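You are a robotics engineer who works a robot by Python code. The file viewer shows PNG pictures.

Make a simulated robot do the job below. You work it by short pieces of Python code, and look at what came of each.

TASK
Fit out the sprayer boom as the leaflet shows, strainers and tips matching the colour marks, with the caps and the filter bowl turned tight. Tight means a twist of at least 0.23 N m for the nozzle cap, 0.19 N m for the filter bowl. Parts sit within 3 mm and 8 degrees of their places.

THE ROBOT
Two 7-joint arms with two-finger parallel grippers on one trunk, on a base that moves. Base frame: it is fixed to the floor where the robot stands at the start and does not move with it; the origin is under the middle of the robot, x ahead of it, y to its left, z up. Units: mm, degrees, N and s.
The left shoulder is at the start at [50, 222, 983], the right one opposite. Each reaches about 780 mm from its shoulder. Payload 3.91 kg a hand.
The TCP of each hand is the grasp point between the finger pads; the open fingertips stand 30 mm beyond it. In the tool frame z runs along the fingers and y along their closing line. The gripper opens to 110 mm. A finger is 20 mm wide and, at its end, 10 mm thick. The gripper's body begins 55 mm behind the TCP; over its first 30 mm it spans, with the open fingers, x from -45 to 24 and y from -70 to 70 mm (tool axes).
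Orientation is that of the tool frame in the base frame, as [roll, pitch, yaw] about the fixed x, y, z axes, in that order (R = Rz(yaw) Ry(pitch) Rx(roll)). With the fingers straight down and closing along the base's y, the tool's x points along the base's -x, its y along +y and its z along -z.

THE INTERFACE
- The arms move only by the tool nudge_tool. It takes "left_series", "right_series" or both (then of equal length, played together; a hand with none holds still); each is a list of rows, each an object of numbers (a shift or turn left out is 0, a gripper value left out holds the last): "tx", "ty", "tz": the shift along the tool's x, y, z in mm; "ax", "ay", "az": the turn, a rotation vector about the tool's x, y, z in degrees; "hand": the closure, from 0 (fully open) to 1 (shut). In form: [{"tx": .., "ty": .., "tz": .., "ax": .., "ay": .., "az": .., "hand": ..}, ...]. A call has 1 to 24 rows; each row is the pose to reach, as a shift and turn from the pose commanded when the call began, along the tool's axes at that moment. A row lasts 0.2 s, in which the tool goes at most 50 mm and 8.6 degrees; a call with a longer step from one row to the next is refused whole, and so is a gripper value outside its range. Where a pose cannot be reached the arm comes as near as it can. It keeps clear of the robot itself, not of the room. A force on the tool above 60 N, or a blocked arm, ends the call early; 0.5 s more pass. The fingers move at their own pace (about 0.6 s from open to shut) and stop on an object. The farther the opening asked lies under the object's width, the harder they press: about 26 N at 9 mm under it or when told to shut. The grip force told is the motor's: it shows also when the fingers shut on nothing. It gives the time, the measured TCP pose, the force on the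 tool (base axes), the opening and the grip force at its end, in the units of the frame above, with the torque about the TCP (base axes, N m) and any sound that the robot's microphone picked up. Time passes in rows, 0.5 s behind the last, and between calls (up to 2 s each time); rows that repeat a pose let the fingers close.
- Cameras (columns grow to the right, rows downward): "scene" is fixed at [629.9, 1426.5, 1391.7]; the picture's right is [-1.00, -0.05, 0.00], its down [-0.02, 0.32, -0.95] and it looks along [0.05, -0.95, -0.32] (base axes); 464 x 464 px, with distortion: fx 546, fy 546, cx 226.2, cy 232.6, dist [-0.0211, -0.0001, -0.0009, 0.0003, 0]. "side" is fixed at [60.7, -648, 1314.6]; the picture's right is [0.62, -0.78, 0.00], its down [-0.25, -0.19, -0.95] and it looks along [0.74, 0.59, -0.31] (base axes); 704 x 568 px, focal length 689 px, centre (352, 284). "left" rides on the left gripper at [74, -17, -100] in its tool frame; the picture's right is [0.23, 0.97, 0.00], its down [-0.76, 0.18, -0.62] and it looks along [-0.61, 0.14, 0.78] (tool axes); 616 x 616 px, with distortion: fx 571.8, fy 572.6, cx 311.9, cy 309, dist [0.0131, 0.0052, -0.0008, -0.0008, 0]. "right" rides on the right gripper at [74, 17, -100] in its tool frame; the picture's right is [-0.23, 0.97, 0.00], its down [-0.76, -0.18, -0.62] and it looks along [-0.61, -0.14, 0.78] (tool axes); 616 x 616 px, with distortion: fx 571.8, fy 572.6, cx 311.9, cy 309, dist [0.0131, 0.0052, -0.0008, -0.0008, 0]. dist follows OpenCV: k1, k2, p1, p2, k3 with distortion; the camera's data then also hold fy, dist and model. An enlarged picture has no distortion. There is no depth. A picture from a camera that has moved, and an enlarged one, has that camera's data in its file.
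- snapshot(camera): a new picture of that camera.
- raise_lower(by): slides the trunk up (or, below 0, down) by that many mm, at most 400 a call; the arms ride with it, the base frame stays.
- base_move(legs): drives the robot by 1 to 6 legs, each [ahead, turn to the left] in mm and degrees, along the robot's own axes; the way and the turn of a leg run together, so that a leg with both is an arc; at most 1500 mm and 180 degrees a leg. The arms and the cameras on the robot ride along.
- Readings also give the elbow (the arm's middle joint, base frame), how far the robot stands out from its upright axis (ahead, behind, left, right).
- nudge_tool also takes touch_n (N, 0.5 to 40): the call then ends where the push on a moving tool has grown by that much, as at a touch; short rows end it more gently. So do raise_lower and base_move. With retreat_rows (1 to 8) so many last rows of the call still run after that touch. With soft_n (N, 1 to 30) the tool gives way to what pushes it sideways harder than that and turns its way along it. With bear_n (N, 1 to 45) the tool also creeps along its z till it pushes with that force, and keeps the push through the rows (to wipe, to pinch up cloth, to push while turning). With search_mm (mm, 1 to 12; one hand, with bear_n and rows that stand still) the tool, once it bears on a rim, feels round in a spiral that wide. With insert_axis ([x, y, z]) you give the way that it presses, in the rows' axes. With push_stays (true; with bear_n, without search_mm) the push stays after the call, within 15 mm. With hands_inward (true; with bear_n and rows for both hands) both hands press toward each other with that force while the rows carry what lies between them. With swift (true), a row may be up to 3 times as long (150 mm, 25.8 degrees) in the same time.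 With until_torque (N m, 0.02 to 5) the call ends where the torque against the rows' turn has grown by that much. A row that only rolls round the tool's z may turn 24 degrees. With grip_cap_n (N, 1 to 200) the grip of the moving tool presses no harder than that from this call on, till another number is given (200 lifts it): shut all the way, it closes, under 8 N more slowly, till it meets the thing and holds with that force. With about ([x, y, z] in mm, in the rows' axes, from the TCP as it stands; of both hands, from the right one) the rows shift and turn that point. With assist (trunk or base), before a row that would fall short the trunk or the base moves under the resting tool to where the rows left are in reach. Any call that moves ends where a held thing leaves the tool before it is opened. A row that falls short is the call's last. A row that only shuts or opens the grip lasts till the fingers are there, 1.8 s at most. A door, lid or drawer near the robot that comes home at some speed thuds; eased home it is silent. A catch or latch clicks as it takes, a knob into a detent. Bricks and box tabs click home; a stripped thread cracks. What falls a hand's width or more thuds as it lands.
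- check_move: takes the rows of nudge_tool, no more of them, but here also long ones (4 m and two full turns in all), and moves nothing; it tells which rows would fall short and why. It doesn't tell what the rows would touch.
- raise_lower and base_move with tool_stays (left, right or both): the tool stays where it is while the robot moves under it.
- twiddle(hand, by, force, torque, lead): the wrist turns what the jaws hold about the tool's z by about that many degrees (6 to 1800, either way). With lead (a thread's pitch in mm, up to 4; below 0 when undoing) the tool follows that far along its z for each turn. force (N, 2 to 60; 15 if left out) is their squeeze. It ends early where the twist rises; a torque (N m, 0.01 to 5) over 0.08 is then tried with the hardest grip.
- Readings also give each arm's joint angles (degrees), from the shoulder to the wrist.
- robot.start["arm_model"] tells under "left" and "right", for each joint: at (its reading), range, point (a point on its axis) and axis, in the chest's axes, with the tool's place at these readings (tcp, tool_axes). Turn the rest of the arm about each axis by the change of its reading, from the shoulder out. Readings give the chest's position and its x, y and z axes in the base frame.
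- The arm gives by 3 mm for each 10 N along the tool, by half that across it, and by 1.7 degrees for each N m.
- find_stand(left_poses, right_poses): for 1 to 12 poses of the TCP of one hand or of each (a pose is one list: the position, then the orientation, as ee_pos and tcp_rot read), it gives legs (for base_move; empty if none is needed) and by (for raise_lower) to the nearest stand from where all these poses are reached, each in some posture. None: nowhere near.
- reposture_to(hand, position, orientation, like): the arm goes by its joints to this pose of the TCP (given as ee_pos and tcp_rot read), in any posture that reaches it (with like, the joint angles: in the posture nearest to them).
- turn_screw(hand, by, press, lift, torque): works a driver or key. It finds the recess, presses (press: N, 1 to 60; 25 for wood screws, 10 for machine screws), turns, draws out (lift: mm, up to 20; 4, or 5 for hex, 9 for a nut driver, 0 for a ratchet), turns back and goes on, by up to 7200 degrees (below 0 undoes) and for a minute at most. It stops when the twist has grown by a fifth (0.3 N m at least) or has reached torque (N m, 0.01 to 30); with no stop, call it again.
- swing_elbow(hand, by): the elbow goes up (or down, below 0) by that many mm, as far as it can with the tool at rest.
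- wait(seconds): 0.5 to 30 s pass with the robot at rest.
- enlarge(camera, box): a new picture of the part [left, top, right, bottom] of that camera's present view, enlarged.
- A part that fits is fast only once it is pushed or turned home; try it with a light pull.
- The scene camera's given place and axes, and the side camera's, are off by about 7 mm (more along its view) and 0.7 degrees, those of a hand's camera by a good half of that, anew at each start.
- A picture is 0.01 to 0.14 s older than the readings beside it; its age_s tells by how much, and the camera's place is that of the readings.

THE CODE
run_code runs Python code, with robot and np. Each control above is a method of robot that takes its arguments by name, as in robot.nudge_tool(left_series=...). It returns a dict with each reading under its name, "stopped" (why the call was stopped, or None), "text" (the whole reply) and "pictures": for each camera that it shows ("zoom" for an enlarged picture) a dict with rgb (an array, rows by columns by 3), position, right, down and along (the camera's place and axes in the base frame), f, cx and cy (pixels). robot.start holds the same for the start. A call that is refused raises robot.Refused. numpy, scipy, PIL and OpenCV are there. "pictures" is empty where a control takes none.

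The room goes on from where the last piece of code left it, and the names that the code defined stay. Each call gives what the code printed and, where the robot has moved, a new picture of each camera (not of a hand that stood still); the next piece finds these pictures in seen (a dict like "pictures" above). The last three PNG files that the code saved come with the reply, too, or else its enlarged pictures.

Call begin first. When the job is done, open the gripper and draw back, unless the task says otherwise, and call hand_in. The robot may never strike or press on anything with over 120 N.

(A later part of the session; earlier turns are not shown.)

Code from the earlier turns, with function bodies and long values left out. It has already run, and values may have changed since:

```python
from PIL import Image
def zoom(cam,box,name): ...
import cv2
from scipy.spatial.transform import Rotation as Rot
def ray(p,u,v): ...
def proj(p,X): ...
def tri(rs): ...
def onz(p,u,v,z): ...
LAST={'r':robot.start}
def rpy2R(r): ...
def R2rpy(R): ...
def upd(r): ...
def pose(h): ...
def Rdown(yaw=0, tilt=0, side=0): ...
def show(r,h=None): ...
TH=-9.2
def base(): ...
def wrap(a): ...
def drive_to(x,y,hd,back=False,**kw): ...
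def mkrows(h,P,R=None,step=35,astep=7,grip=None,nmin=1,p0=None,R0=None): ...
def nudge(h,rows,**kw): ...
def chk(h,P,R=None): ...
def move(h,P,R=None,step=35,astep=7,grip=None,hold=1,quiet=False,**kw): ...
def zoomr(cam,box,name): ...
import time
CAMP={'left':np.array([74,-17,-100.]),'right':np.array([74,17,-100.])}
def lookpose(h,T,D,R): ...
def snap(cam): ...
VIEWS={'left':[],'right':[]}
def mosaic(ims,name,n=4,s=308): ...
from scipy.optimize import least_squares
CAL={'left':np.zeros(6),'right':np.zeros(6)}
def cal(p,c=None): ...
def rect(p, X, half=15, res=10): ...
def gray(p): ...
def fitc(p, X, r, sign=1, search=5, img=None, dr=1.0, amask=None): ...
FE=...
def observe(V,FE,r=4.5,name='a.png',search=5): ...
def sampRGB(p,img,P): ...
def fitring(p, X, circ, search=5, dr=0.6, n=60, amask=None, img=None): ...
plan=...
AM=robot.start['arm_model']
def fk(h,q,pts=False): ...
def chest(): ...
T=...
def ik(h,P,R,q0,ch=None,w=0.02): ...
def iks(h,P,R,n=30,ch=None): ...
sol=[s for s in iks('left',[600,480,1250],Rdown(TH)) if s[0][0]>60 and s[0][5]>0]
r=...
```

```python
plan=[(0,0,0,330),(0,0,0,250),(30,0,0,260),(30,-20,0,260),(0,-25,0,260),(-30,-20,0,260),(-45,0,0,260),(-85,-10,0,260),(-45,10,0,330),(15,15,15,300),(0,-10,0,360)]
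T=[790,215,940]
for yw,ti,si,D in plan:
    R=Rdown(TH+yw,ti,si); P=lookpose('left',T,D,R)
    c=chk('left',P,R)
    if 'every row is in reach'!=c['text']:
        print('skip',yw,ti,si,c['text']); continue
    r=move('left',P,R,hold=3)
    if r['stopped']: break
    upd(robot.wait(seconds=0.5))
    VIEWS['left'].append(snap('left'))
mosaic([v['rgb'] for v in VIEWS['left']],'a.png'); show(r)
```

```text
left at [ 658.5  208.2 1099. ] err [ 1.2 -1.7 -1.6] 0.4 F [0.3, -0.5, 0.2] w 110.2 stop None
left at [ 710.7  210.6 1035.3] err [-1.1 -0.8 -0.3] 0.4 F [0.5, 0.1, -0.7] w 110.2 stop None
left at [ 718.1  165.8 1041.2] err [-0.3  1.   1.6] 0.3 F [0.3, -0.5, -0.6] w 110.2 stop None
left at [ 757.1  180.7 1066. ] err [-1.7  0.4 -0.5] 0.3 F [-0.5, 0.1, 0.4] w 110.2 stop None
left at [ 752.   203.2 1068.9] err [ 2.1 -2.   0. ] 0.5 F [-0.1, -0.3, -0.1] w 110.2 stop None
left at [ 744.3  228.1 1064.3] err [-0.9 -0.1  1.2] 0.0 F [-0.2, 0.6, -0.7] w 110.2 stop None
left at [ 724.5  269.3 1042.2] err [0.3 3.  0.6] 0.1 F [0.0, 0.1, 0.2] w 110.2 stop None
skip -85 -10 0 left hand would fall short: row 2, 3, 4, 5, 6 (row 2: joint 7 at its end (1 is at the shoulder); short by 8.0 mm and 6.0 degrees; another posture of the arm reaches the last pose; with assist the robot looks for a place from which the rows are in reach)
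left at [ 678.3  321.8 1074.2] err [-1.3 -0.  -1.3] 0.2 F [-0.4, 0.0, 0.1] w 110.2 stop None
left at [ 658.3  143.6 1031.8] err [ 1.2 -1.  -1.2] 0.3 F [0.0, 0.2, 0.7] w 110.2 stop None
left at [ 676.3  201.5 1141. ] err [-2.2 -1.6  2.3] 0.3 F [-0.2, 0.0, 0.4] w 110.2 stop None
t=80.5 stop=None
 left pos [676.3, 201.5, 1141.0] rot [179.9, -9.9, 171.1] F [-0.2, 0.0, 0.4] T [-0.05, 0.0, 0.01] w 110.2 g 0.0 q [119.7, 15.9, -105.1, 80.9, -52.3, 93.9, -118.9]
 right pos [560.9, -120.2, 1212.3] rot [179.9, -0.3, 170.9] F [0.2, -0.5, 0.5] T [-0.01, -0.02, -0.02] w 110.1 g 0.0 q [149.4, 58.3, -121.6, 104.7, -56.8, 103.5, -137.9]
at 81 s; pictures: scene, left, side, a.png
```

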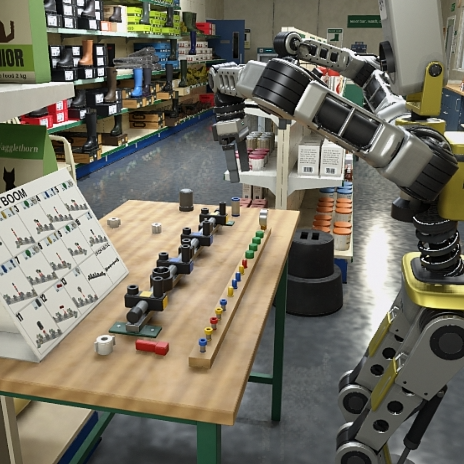

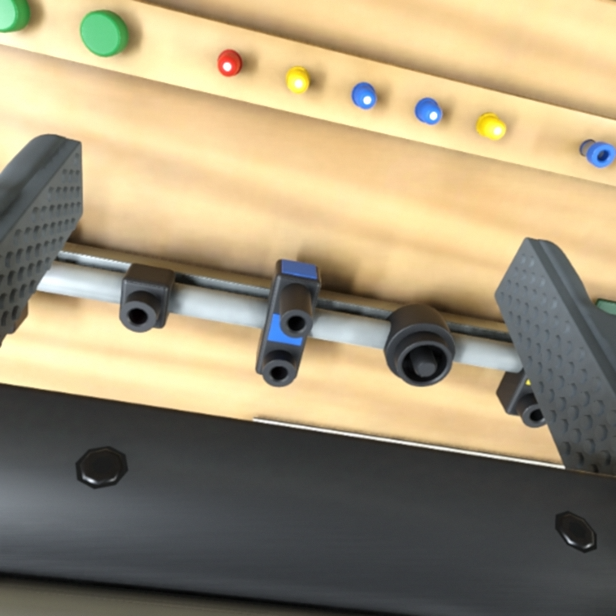

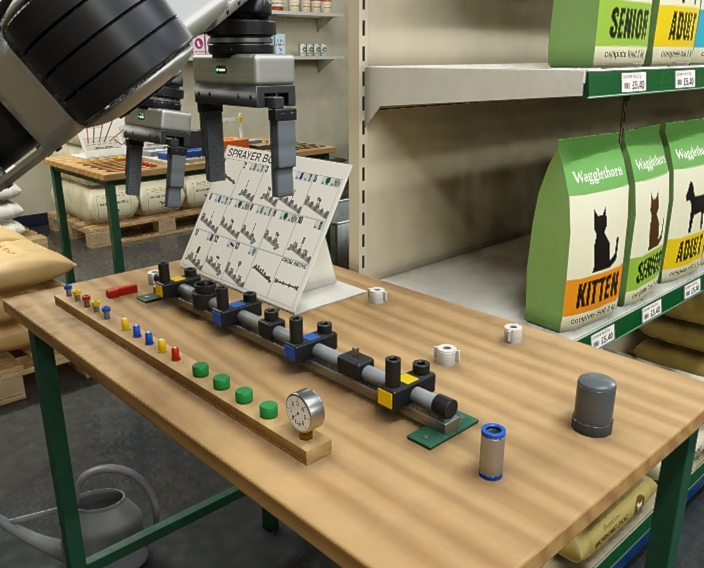

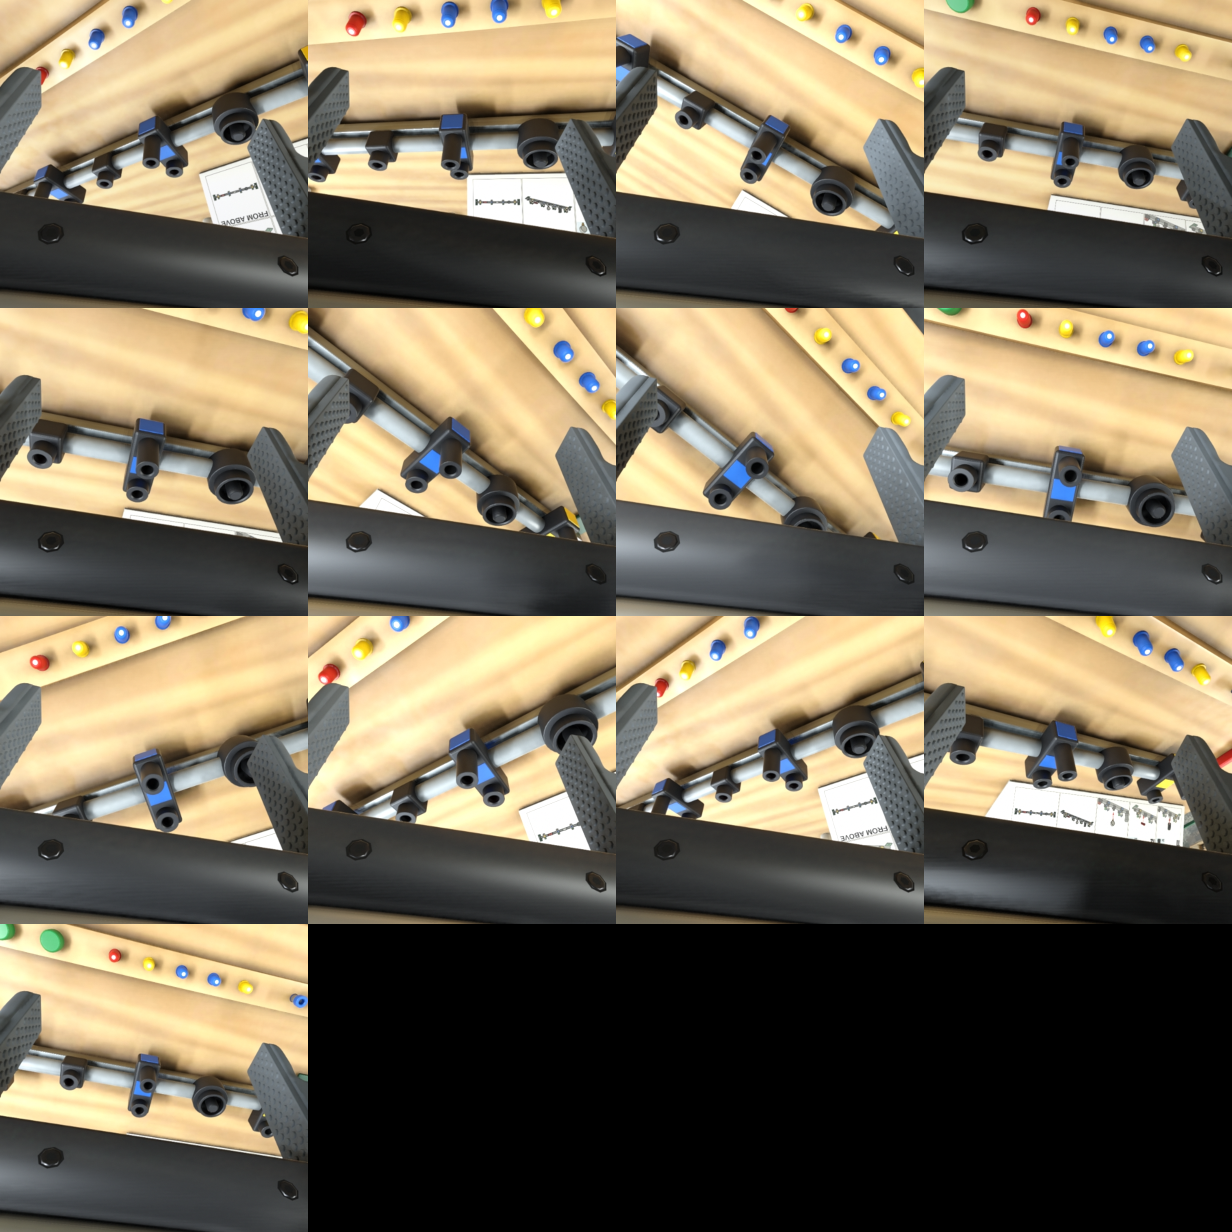

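```python
VL=VIEWS['left']
FE['T2']=tri([ray(VL[-1],296,322),ray(VL[9],2*(467-308),2*(779-616))])[0]
FE['S2']=tri([ray(VL[-1],279,372),ray(VL[9],2*(493-308),2*(799-616))])[0]
FE['F']=onz(VL[-1],423,360,918)
for n,uv in (('pR',(227,66)),('pB2',(366,100)),('pB1',(433,115))): FE[n]=onz(VL[-1],*uv,900)
print(FE)
RING={'T':[(0,6.75),(0,10.3)],'S':[(0,7.2),(0,11.8)],'G':[(0,7.2),(0,11.8)]}
def fitdot(p,X,rad=6):
    im=rect(p,X,rad,8).astype(float); m=im.min(2)
    # white dot enclosed by a saturated colour
    sat=(im.max(2)-im.min(2))/(im.max(2)+1)
    from scipy.ndimage import label,binary_fill_holes
    col=(sat>.6); hole=binary_fill_holes(col)&~col
    l,n=label(hole)
    if n==0: return X,0
    k=1+np.argmax([(l==i).sum() for i in range(1,n+1)]); a=(l==k).sum()/64
    w=np.clip(m-100,0,None)*(l==k)
    if w.sum()==0 or not 8<a<45: return X,0
    i,j=np.indices(m.shape); i=(i*w).sum()/w.sum(); j=(j*w).sum()/w.sum()
    return np.array([X[0]-((i+.5)/8-rad),X[1]-((j+.5)/8-rad),X[2]]),1
def occluded(v,uv):
    m=OCC[v['cam']]; u,w=int(uv[0]),int(uv[1])
    return not(0<=u<616 and 0<=w<616) or m[w,u]
OCC={}
for h,polys in {'left':[[(0,380),(616,472),(616,616),(0,616)],[(0,160),(45,130),(85,138),(85,220),(0,350)],[(525,235),(560,240),(616,310),(616,480),(560,480),(492,295)]],'right':[[(0,452),(616,358),(616,616),(0,616)],[(0,295),(55,232),(85,228),(118,288),(45,455),(0,460)],[(522,133),(570,126),(616,170),(616,365),(522,210)]]}.items():
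    m=np.zeros((616,616),np.uint8)
    for P in polys: cv2.fillPoly(m,[np.array(P,np.int32)],1)
    m[:2]=1;m[:,:2]=1;m[:,-2:]=1
    OCC[h]=cv2.dilate(m,np.ones((31,31),np.uint8))>0
def collect(search=6):
    obs=[]
    for h in VIEWS:
        for i,v in enumerate(VIEWS[h]):
            p=cal(v)
            for n,X in FE.items():
                if occluded(v,proj(p,X)[0]): continue
                if n[0] in RING:
                    C,rs,q=fitring(p,X,RING[n[0]],search=search,dr=.5)
                    if q>.4: obs.append((h,i,n,proj(p,C)[0],q,rs))
                elif n[0]=='p':
                    C,q=fitdot(p,X,8)
                    if q: obs.append((h,i,n,proj(p,C)[0],q,None))
    return obs
def bundle(obs,sp=.5,sr=.1):
    names=sorted({o[2] for o in obs}); vs=sorted({o[:2] for o in obs})
    def unpack(x):
        return {'left':x[:6],'right':x[6:12]},dict(zip(names,x[12:12+3*len(names)].reshape(-1,3))),dict(zip(vs,x[12+3*len(names):].reshape(-1,6)))
    def f(x):
        C,F,D=unpack(x); P={k:cal(VIEWS[k[0]][k[1]],C[k[0]]+D[k]) for k in vs}
        return np.concatenate([(proj(P[o[:2]],F[o[2]])[0]-o[3])/.4 for o in obs]+[x[:12]/np.tile([4,4,4,.5,.5,.5],2)]+[D[k]/np.array([sp]*3+[sr]*3) for k in vs])
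    x0=np.r_[CAL['left'],CAL['right'],np.concatenate([FE[n] for n in names]),np.zeros(6*len(vs))]
    s=least_squares(f,x0,loss='soft_l1',max_nfev=25); C,F,D=unpack(s.x)
    sd_=np.sqrt(np.diag(np.linalg.inv(s.jac.T@s.jac)))
    np.set_printoptions(precision=2)
    print(C,sd_[:12]); print(F); print('rms px',np.sqrt(np.mean(s.fun[:2*len(obs)]**2))*.4,'view dev',np.array(list(D.values())).std(0))
    np.set_printoptions(precision=1)
    return C,F,D,s
t=time.time(); obs=collect(); print(len(obs),time.time()-t)
import collections; print(collections.Counter((o[0],o[2]) for o in obs))
C,F,D,s=bundle(obs); print(time.time()-t)
```

```text
{'T3': array([767.1,   8.7, 937.5]), 'S3': array([823.5,  -0.6, 912.3]), 'G': array([810.5, 104.2, 918.3]), 'T2': array([802.5, 207.1, 934.3]), 'S2': array([857.4, 198.2, 912.3]), 'F': array([839.6, 299.5, 918. ]), 'pR': array([658.1, 160.9, 900. ]), 'pB2': array([671.2, 241.7, 900. ]), 'pB1': array([677.2, 282.7, 900. ])}
59 8.137681007385254
Counter({('right', 'T3'): 12, ('left', 'T2'): 9, ('right', 'S3'): 9, ('right', 'G'): 7, ('left', 'S2'): 5, ('left', 'G'): 5, ('left', 'pB2'): 5, ('left', 'pB1'): 3, ('left', 'pR'): 3, ('right', 'pR'): 1})
{'left': array([-0.38,  0.55,  0.45,  0.3 ,  0.12, -0.19]), 'right': array([0.63, 0.28, 0.67, 0.25, 0.2 , 0.55])} [1.38 1.84 1.53 0.32 0.25 0.31 1.1  1.51 1.55 0.27 0.22 0.32]
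{'G': array([811.71, 103.91, 917.54]), 'S2': array([857.42, 198.8 , 911.92]), 'S3': array([823.75,  -0.54, 913.72]), 'T2': array([801.65, 207.45, 936.31]), 'T3': array([767.72,   8.76, 938.28]), 'pB1': array([676.45, 283.39, 898.89]), 'pB2': array([671.03, 242.21, 899.11]), 'pR': array([657.46, 161.02, 899.12])}
rms px 1.027396474314891 view dev [0.2  0.21 0.34 0.2  0.16 0.05]
43.80814838409424
at 81 s; pictures: none, as the robot has not moved
```

```python
CAL.update(C); FE.update(F)
obs=collect(search=2.5); print(len(obs))
C,F,D,s=bundle(obs)
for k,o in enumerate(obs): print(o[:3],s.fun[2*k:2*k+2]*.4,round(o[4],2),None if o[5] is None else np.round(o[5],2).tolist())
```

```text
59
{'left': array([ 1.23, -1.16,  0.02, -0.3 , -0.02,  0.11]), 'right': array([ 3.15,  1.26,  1.01,  0.12, -0.03, -0.18])} [1.11 1.46 1.27 0.27 0.19 0.2  0.91 1.25 1.39 0.23 0.18 0.21]
{'G': array([812.52, 104.5 , 918.07]), 'S2': array([856.84, 199.38, 915.22]), 'S3': array([824.84,   0.96, 915.95]), 'T2': array([801.02, 208.21, 939.89]), 'T3': array([769.32,   9.78, 940.17]), 'pB1': array([678.78, 286.73, 889.75]), 'pB2': array([672.37, 244.93, 889.43]), 'pR': array([659.03, 161.33, 889.7 ])}
rms px 0.1329148678337065 view dev [0.27 0.3  0.22 0.06 0.06 0.03]
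('left', 1, 'pB1') [-0.   0.1] 1 None
('left', 2, 'G') [-0.3 -0.2] 0.47 [7.38, 11.83]
('left', 2, 'T2') [0.  0.2] 0.47 [6.51, 10.58]
('left', 2, 'pB1') [-0.2 -0. ] 1 None
('left', 3, 'G') [-0.1  0.1] 0.42 [7.31, 11.7]
('left', 3, 'S2') [0.2 0. ] 0.41 [7.69, 11.9]
('left', 3, 'pR') [-0.1 -0.1] 1 None
('left', 3, 'pB2') [0.1 0. ] 1 None
('left', 4, 'G') [0.2 0.1] 0.43 [7.02, 11.73]
('left', 4, 'T2') [-0.  0.] 0.53 [6.7, 10.21]
('left', 4, 'S2') [-0.2 -0.1] 0.45 [7.53, 11.93]
('left', 5, 'T2') [-0.1 -0.1] 0.53 [6.6, 10.08]
('left', 5, 'S2') [0.2 0.2] 0.41 [7.21, 11.99]
('left', 6, 'T2') [-0. -0.] 0.48 [6.57, 10.3]
('left', 6, 'S2') [-0.2 -0. ] 0.44 [7.07, 11.73]
('left', 6, 'pB2') [ 0.1 -0.1] 1 None
('left', 7, 'G') [ 0.2 -0.2] 0.68 [7.07, 11.83]
('left', 7, 'T2') [ 0.  -0.1] 0.52 [6.55, 10.31]
('left', 7, 'pB2') [-0.2  0.1] 1 None
('left', 7, 'pB1') [ 0.1 -0.6] 1 None
('left', 8, 'T2') [-0. -0.] 0.53 [6.68, 10.43]
('left', 8, 'pR') [ 0. -0.] 1 None
('left', 8, 'pB2') [0. 0.] 1 None
('left', 9, 'T2') [-0.1  0.2] 0.43 [6.55, 10.34]
('left', 9, 'S2') [-0.  -0.1] 0.44 [7.54, 11.91]
('left', 11, 'G') [-0.1 -0. ] 0.42 [7.31, 11.89]
('left', 12, 'T2') [-0.1 -0.1] 0.41 [6.56, 10.25]
('left', 12, 'pR') [0.1 0.1] 1 None
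('left', 12, 'pB2') [-0.  -0.1] 1 None
('right', 0, 'T3') [-0.1  0.1] 0.59 [6.71, 10.35]
('right', 0, 'S3') [ 0.1 -0.1] 0.58 [7.23, 11.9]
('right', 0, 'G') [-0.1 -0.1] 0.63 [7.24, 11.79]
('right', 1, 'T3') [-0.1  0.1] 0.61 [6.73, 10.29]
('right', 1, 'S3') [ 0.  -0.1] 0.52 [7.14, 11.88]
('right', 2, 'T3') [0.2 0.1] 0.76 [6.77, 10.24]
('right', 2, 'S3') [-0.1  0.1] 0.7 [7.24, 11.89]
('right', 3, 'T3') [ 0.1 -0.1] 0.78 [6.8, 10.35]
('right', 3, 'G') [0.1 0. ] 0.49 [7.18, 11.79]
('right', 4, 'T3') [-0.2  0.1] 0.77 [6.78, 10.33]
('right', 4, 'G') [ 0.1 -0. ] 0.72 [7.3, 11.85]
('right', 5, 'T3') [-0.   0.1] 0.83 [6.72, 10.3]
('right', 5, 'S3') [ 0. -0.] 0.78 [7.23, 11.84]
('right', 5, 'G') [ 0.1 -0.1] 0.69 [7.13, 11.77]
('right', 6, 'T3') [ 0.1 -0.4] 0.85 [6.8, 10.32]
('right', 6, 'S3') [-0. -0.] 0.79 [7.31, 11.92]
('right', 6, 'G') [-0.   0.3] 0.91 [7.33, 11.66]
('right', 7, 'T3') [-0.4  0. ] 0.71 [6.75, 10.21]
('right', 7, 'S3') [0.1 0.1] 0.53 [7.18, 11.79]
('right', 7, 'G') [ 0.1 -0.3] 0.67 [7.25, 11.78]
('right', 8, 'T3') [ 0.1 -0. ] 0.62 [6.66, 10.2]
('right', 8, 'S3') [-0.1  0.1] 0.53 [7.09, 11.86]
('right', 9, 'T3') [-0.  -0.1] 0.53 [6.74, 10.19]
('right', 9, 'S3') [0.  0.1] 0.51 [6.92, 11.96]
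('right', 10, 'T3') [0.  0.1] 0.62 [6.65, 10.18]
('right', 10, 'S3') [-0.1 -0.1] 0.52 [7.17, 11.87]
('right', 11, 'T3') [-0.1 -0. ] 0.67 [6.71, 10.38]
('right', 11, 'S3') [ 0.2 -0.1] 0.53 [7.04, 11.95]
('right', 11, 'G') [-0.1  0.1] 0.51 [7.23, 11.93]
('right', 11, 'pR') [-0.   0.1] 1 None
at 81 s; pictures: none, as the robot has not moved
```

```python
CAL.update(C); FE.update(F)
def grip(h,w,rows=4,**kw):
    c=float(np.clip(1-w/110,0,1))
    return nudge(h,[{'hand':c}]*rows,**kw)
def toolpt(p,X):
    P,R=p['tool']; return P+np.atleast_2d(X)@R.T
def zsnap(h,box):
    p=dict(robot.enlarge(camera=h,box=[int(b) for b in box])['pictures']['zoom']); p['cam']=h
    if h in CAMP: p['tool']=pose(h)
    return p
def draw(p,polys,img=None,col=(255,0,0)):
    im=(p['rgb'] if img is None else img).copy(); q=cal(p)
    for P in polys:
        uv=proj(q,P); cv2.polylines(im,[np.round(uv*16).astype(np.int32)],False,col,1,cv2.LINE_AA,4)
    return im
FING={}
for h in ('left','right'):
    r=grip(h,24); w=r[h+'_gripper_width']; print(w)
    p=zsnap(h,[170,120,460,410]); FING[h]=p
    polys=[toolpt(p,[[10,s*w/2,-40],[10,s*w/2,30],[-10,s*w/2,30],[-10,s*w/2,-40]]) for s in (1,-1)]
    Image.fromarray(draw(p,polys,np.clip(p['rgb']*1.3,0,255).astype(np.uint8))).save(h+'.png')
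```

```text
24.4
24.3
at 84 s; pictures: scene, right, left, side, left.png, right.png
```

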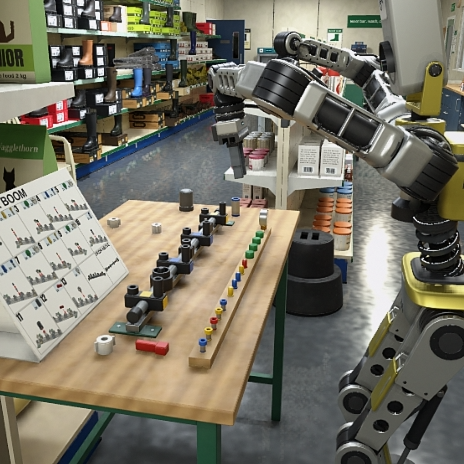

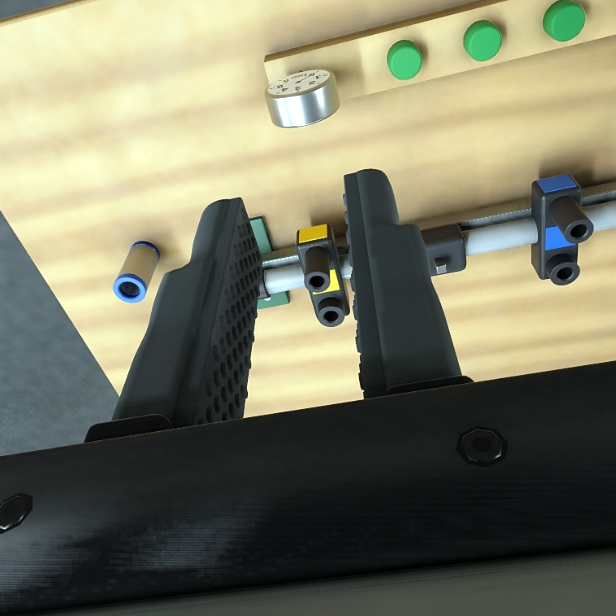

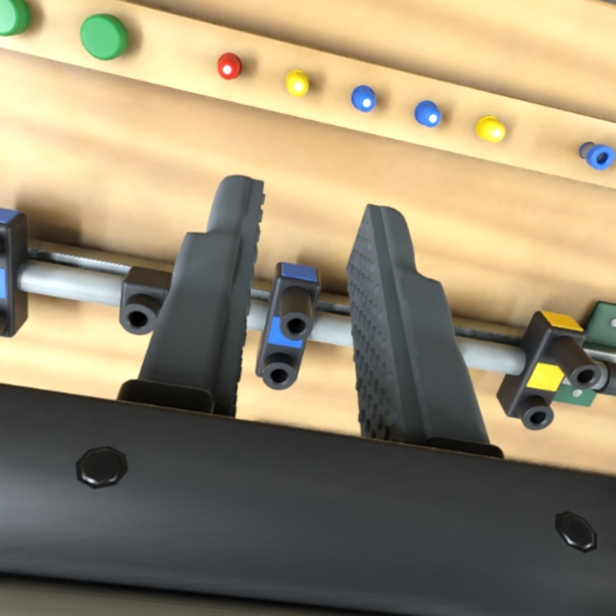

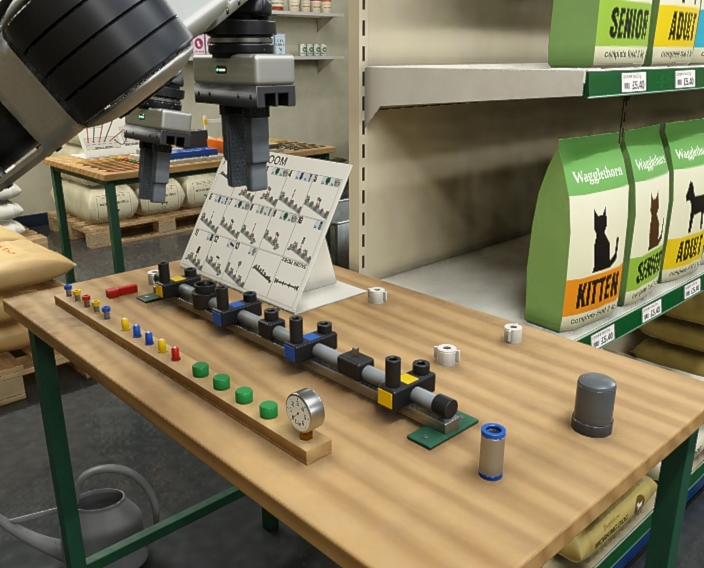

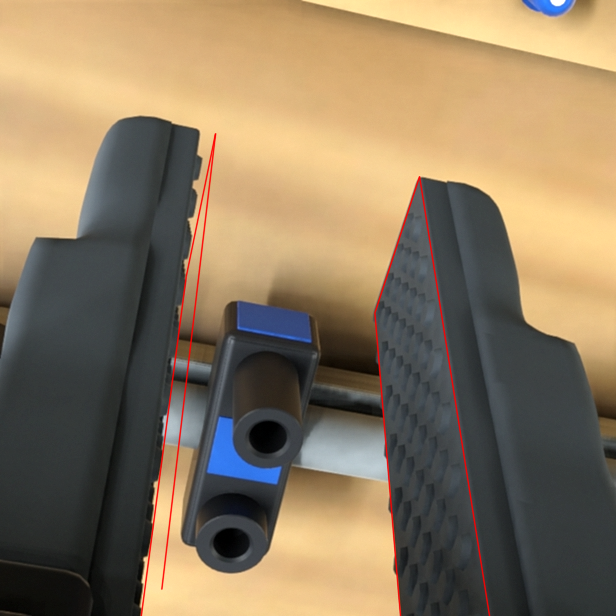

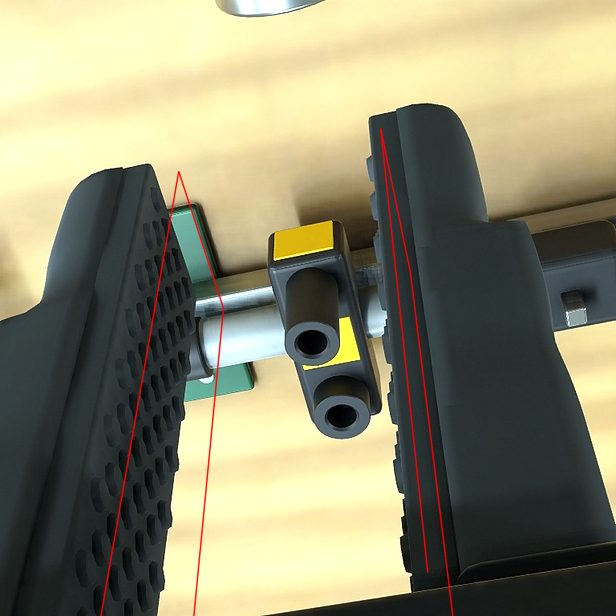

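```python
FZ={}
ims=[]
for h in ('left','right'):
  for wcmd in (24,110):
    r=grip(h,wcmd,5); w=r[h+'_gripper_width']
    p0=snap(h)
    for s in (-1,1):
        uv=proj(cal(p0),toolpt(p0,[5,s*w/2,30]))[0]
        p=zsnap(h,[uv[0]-52,uv[1]-52,uv[0]+52,uv[1]+52]); p['w']=w; FZ[h,wcmd,s]=p
        im=np.clip(p['rgb']*1.4,0,255).astype(np.uint8).copy()
        for g in range(0,616,50):
            cv2.line(im,(g,0),(g,8),(255,0,0)); cv2.line(im,(0,g),(8,g),(255,0,0))
        ims.append(im)
mosaic(ims[:4],'a.png',2,616); mosaic(ims[4:],'b.png',2,616)
```

```text
at 90 s; pictures: scene, right, left, side, a.png, b.png
```

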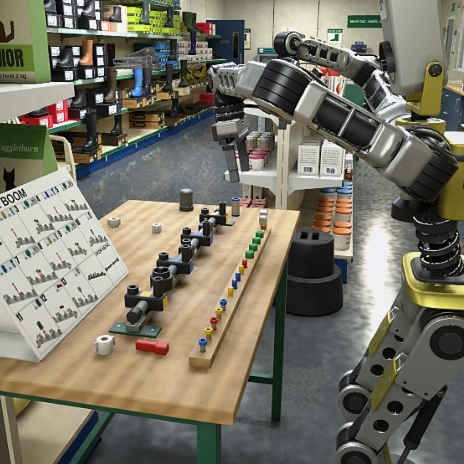

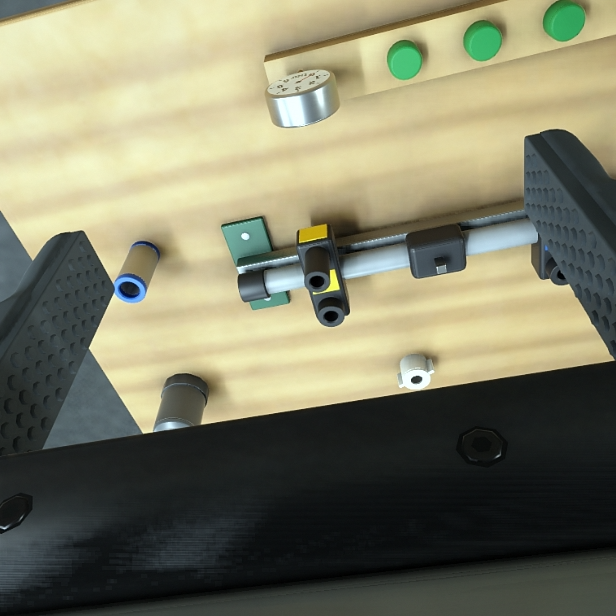

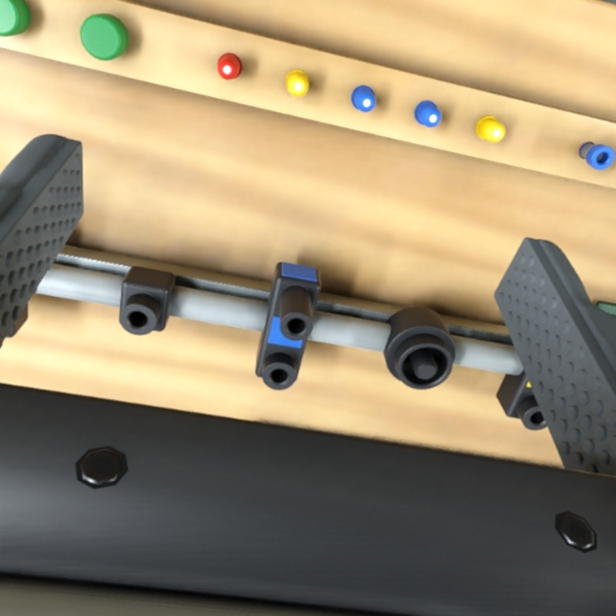

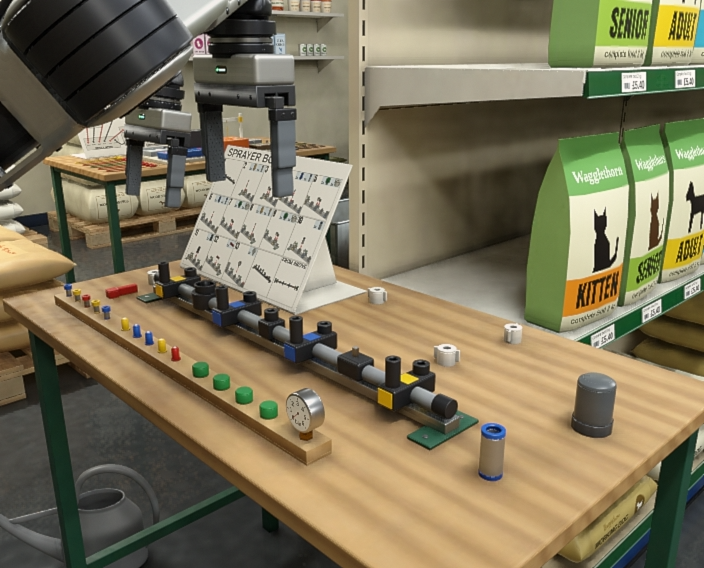

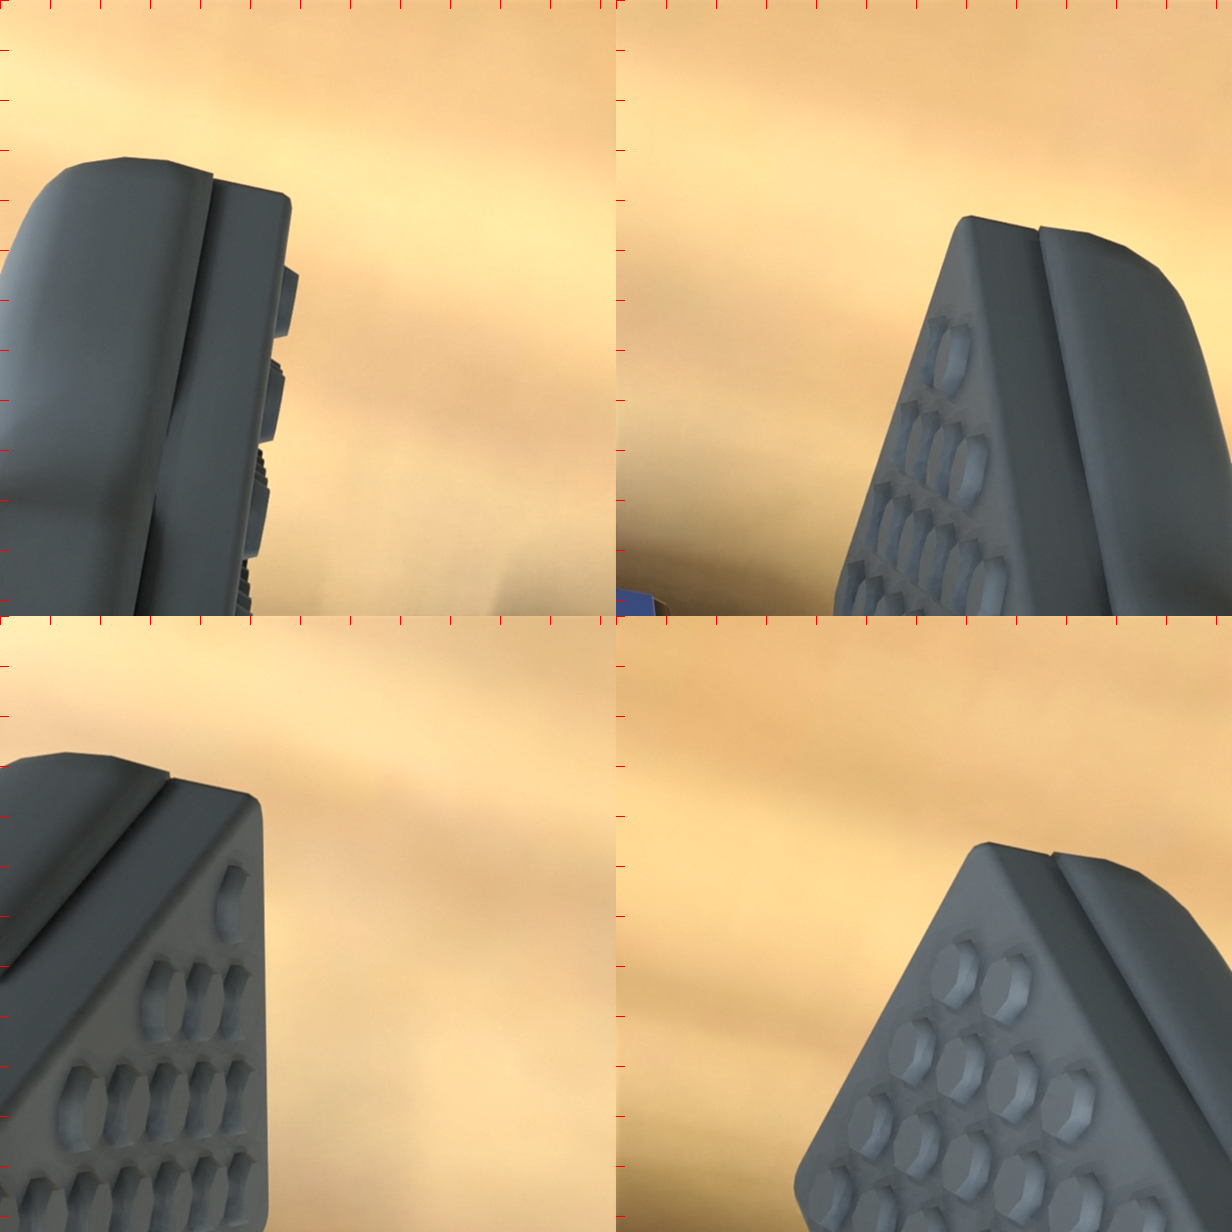

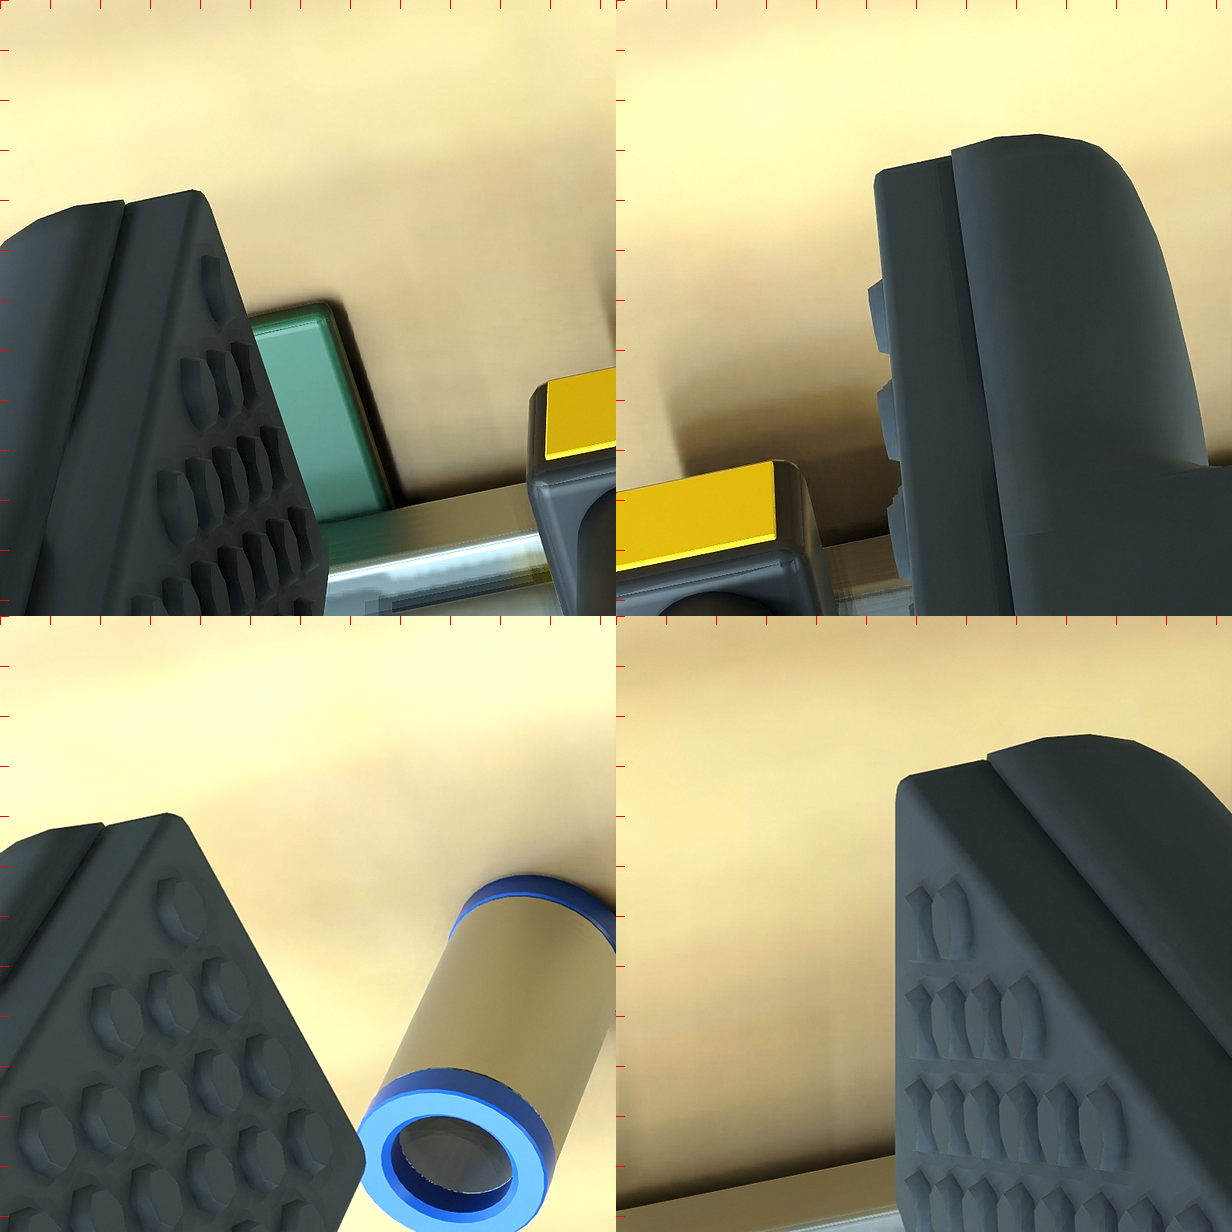

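```python
FO=[('left',24,-1,0,(213,174)),('left',24,1,0,(425,226)),('left',110,-1,0,(170,156)),('left',110,1,0,(438,236)),
('right',24,-1,0,(124,200)),('right',24,1,0,(336,150)),('right',110,-1,0,(104,207)),('right',110,1,0,(372,139)),
('left',110,1,1,(361,224)),('left',110,1,2,(175,570)),('right',110,-1,1,(180,195)),('right',110,-1,2,(370,544)),
('left',24,-1,1,(293,195)),('left',24,1,1,(344,214)),('left',110,-1,1,(263,181)),('right',24,-1,1,(203,188)),('right',24,1,1,(257,173)),('right',110,1,1,(280,163))]
def bundle2(obs,sp=.35,sr=.07):
    names=sorted({o[2] for o in obs}); vs=sorted({o[:2] for o in obs})
    def unpack(x):
        return {'left':x[:6],'right':x[6:12]},dict(zip(names,x[18:18+3*len(names)].reshape(-1,3))),dict(zip(vs,x[18+3*len(names):].reshape(-1,6))),x[12:18]
    by={k:[o for o in obs if o[:2]==k] for k in vs}; uv={k:np.array([o[3] for o in by[k]]) for k in vs}
    def f(x):
        C,F,D,g=unpack(x); out=[]
        for k in vs:
            out.append(((proj(cal(VIEWS[k[0]][k[1]],C[k[0]]+D[k]),[F[o[2]] for o in by[k]])-uv[k])/.25).ravel())
        for h,w,s,t,px in FO:
            p=FZ[h,w,s]; X=[g[0],s*(p['w']/2+g[1]),g[2]] if t==0 else [g[3]*(1 if t==1 else -1),s*(p['w']/2+g[4]),g[5]]
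            out.append((proj(cal(p,C[h]),toolpt(p,X))[0]-px)/4)
        out.append((g-[10,4,30,10,.8,30])/[.5,2,.5,.5,1,.5])
        return np.concatenate(out+[x[:12]/np.tile([3,3,3,.4,.4,.4],2)]+[D[k]/np.array([sp]*3+[sr]*3) for k in vs])
    x0=np.r_[CAL['left'],CAL['right'],10,4,30,10,.8,30,np.concatenate([FE[n] for n in names]),np.zeros(6*len(vs))]
    s=least_squares(f,x0,method='lm'); C,F,D,g=unpack(s.x)
    sd_=np.sqrt(np.diag(np.linalg.inv(s.jac.T@s.jac)))
    np.set_printoptions(precision=2)
    print(C,sd_[:12],g); print(F); print('rms px',np.sqrt(np.mean(s.fun[:2*len(obs)]**2))*.25,'view dev',np.array(list(D.values())).std(0), s.fun[2*len(obs):2*len(obs)+2*len(FO)]*4)
    np.set_printoptions(precision=1)
    return C,F,D,s
C,F,D,s=bundle2(obs)
```

```text
{'left': array([ 2.34, -0.94,  0.56, -0.28, -0.11, -0.05]), 'right': array([ 6.33,  3.07,  2.13,  0.44, -0.35, -0.29])} [0.24 0.37 0.34 0.1  0.08 0.06 0.22 0.37 0.34 0.1  0.07 0.06] [10.18  4.21 29.76  9.79  0.86 30.1 ]
{'G': array([813.07, 105.08, 918.18]), 'S2': array([857.09, 200.01, 915.35]), 'S3': array([825.23,   2.  , 915.83]), 'T2': array([801.26, 208.85, 940.01]), 'T3': array([770.11,  10.97, 940.33]), 'pB1': array([679.3 , 287.06, 889.51]), 'pB2': array([672.78, 245.11, 889.93]), 'pR': array([659.66, 161.78, 890.47])}
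rms px 0.16305292667096263 view dev [0.3  0.4  0.2  0.07 0.06 0.03] [-0.86 -1.72  0.7  -1.89  0.43  3.22  1.56 -0.59  0.23  0.81 -0.34  1.46  3.46 -0.42  1.66 -1.6   1.97 -0.23 -0.07 -1.12  3.61  0.43  5.56  1.77 -1.04 -0.73
  2.22 -1.96 -0.85  2.98  0.51  1.21 -0.15  0.52  2.73 -0.69]
at 90 s; pictures: none, as the robot has not moved
```

```python
CAL.update(C); FE.update(F)
TH=-9.05
NV=np.array([np.cos(np.radians(TH)),np.sin(np.radians(TH)),0]); UV=np.array([-NV[1],NV[0],0]); B0=np.array([813.3,105.3,0])
def BF(n,u,z): return B0+n*NV+u*UV+[0,0,z]
def toB(X): d=np.array(X)-B0; return np.array([d@NV,d@UV,d[2]])
for n in FE: print(n,toB(FE[n]))
SV=[]
def view(h,T,D,yw=0,ti=0,si=0,keep=True):
    R=Rdown(TH+yw,ti,si); P=lookpose(h,T,D,R)
    c=chk(h,P,R)
    if 'every row is in reach'!=c['text']:
        print('skip',yw,ti,si,c['text']); return None
    r=move(h,P,R,hold=3,quiet=True); upd(robot.wait(seconds=0.5)); p=snap(h)
    if keep: SV.append(p)
    return p
a=view('left',BF(-140,380,890),280,0,-15)
b=view('left',BF(-140,380,890),280,-35,15)
c=view('left',BF(0,370,890),330,0,-10)
mosaic([a['rgb'],b['rgb'],c['rgb']],'a.png',2,616)
```

```text
T3 [ -27.8 -100.   940.3]
S3 [  28.  -100.1  915.8]
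G [ -0.2  -0.3 918.2]
T2 [-28.2 100.4 940. ]
S2 [ 28.3 100.4 915.4]
F [ -4.5 195.9 918. ]
pR [-160.6   31.6  890.5]
pB2 [-160.8  116.   889.9]
pB1 [-160.9  158.4  889.5]
left at [ 664.9  489.6 1029.8] err [ 4.4  1.  -0.4] 0.1 F [0.4, 0.5, 0.4] w 109.9 stop None
skip -35 15 0 left hand would fall short: row 5, 6, 7 (row 5: joint 7 at its end (1 is at the shoulder); short by 7.0 mm and 3.0 degrees; another posture of the arm reaches the last pose; with assist the robot looks for a place from which the rows are in reach)
left at [ 772.2  458.2 1065.8] err [-2.1 -0.9  1.3] 0.2 F [0.0, 0.1, -0.5] w 109.9 stop None
Traceback (most recent call last):
  File "code25", line 19, in <module>
    mosaic([a['rgb'],b['rgb'],c['rgb']],'a.png',2,616)
                     ~^^^^^^^
TypeError: 'NoneType' object is not subscriptable
at 95 s; pictures: scene, left, side
```

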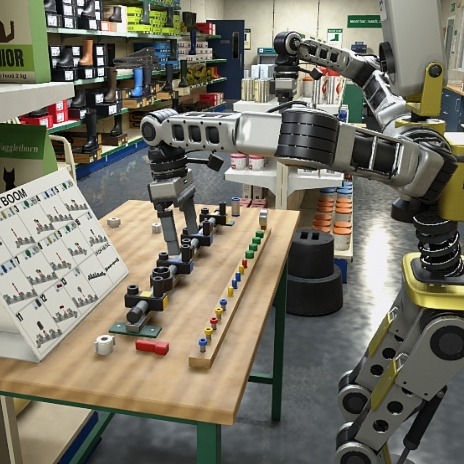

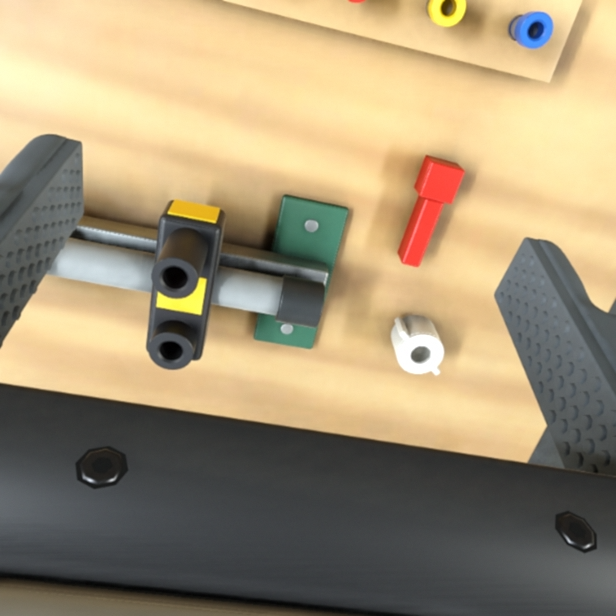

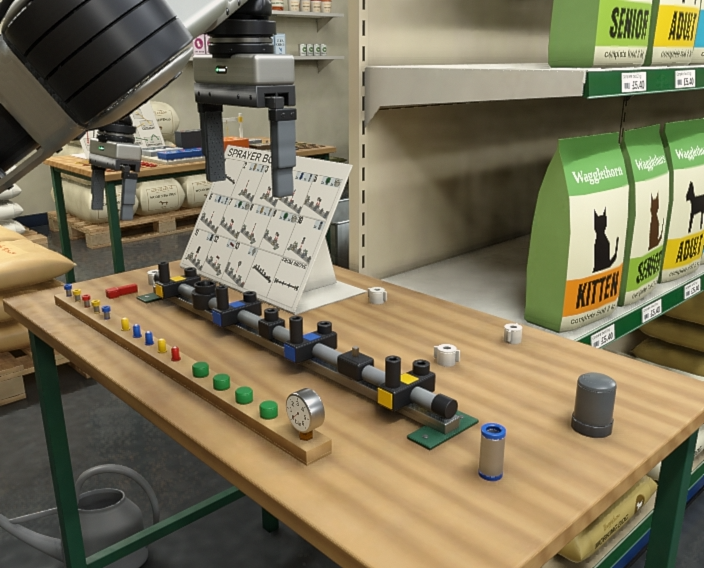

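```python
b=view('left',BF(-140,390,880),330,0,25)
zb=zsnap('left',[130,170,490,400])
Image.fromarray(zb['rgb']).save('b.png')
Image.fromarray(a['rgb']).save('a.png')
```

```text
skip 0 25 0 left hand would fall short: row 7, 8 (row 7: joint 4 at its end (1 is at the shoulder); short by 16.0 mm and 2.0 degrees; the last pose is in reach with the trunk moved by -200.0 mm; with assist the robot looks for a place from which the rows are in reach)
at 95 s; pictures: scene, side, b.png, a.png
```

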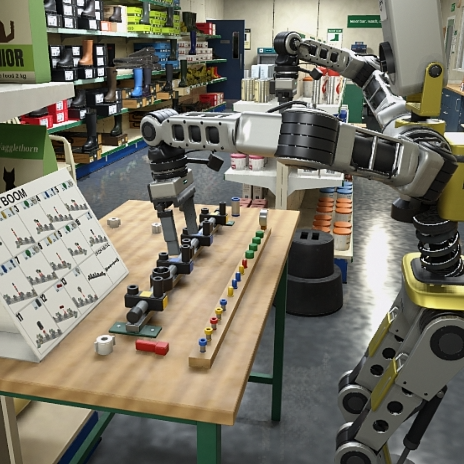

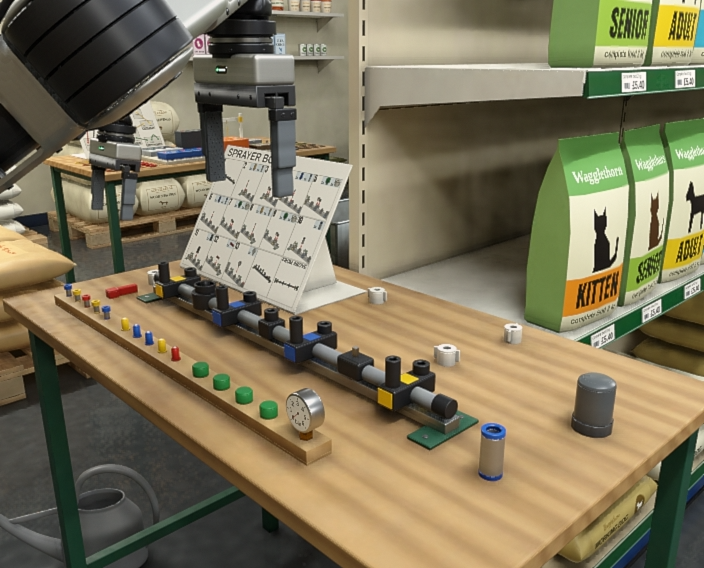

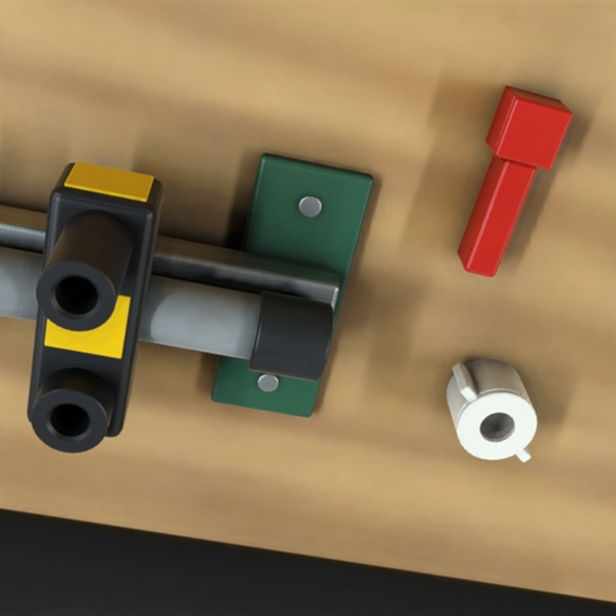

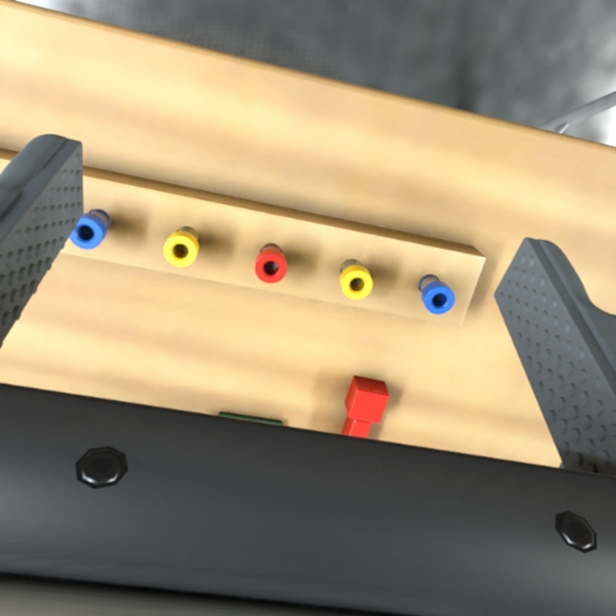

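```python
b=view('left',BF(-150,360,885),260,0,8)
pa,pb=cal(a),cal(b)
zs=[zsnap('side',bx) for bx in ([145,245,265,345],[250,290,370,390],[345,335,465,435],[50,270,170,370])]
Image.fromarray(zs[0]['rgb']).save('a.png');Image.fromarray(zs[1]['rgb']).save('b.png');Image.fromarray(zs[2]['rgb']).save('c.png')
```

```text
left at [624.3 479.7 977.2] err [-2.4  1.  -2.2] 0.3 F [-0.3, 0.7, -0.2] w 109.9 stop None
at 97 s; pictures: scene, left, side, a.png, b.png, c.png
```

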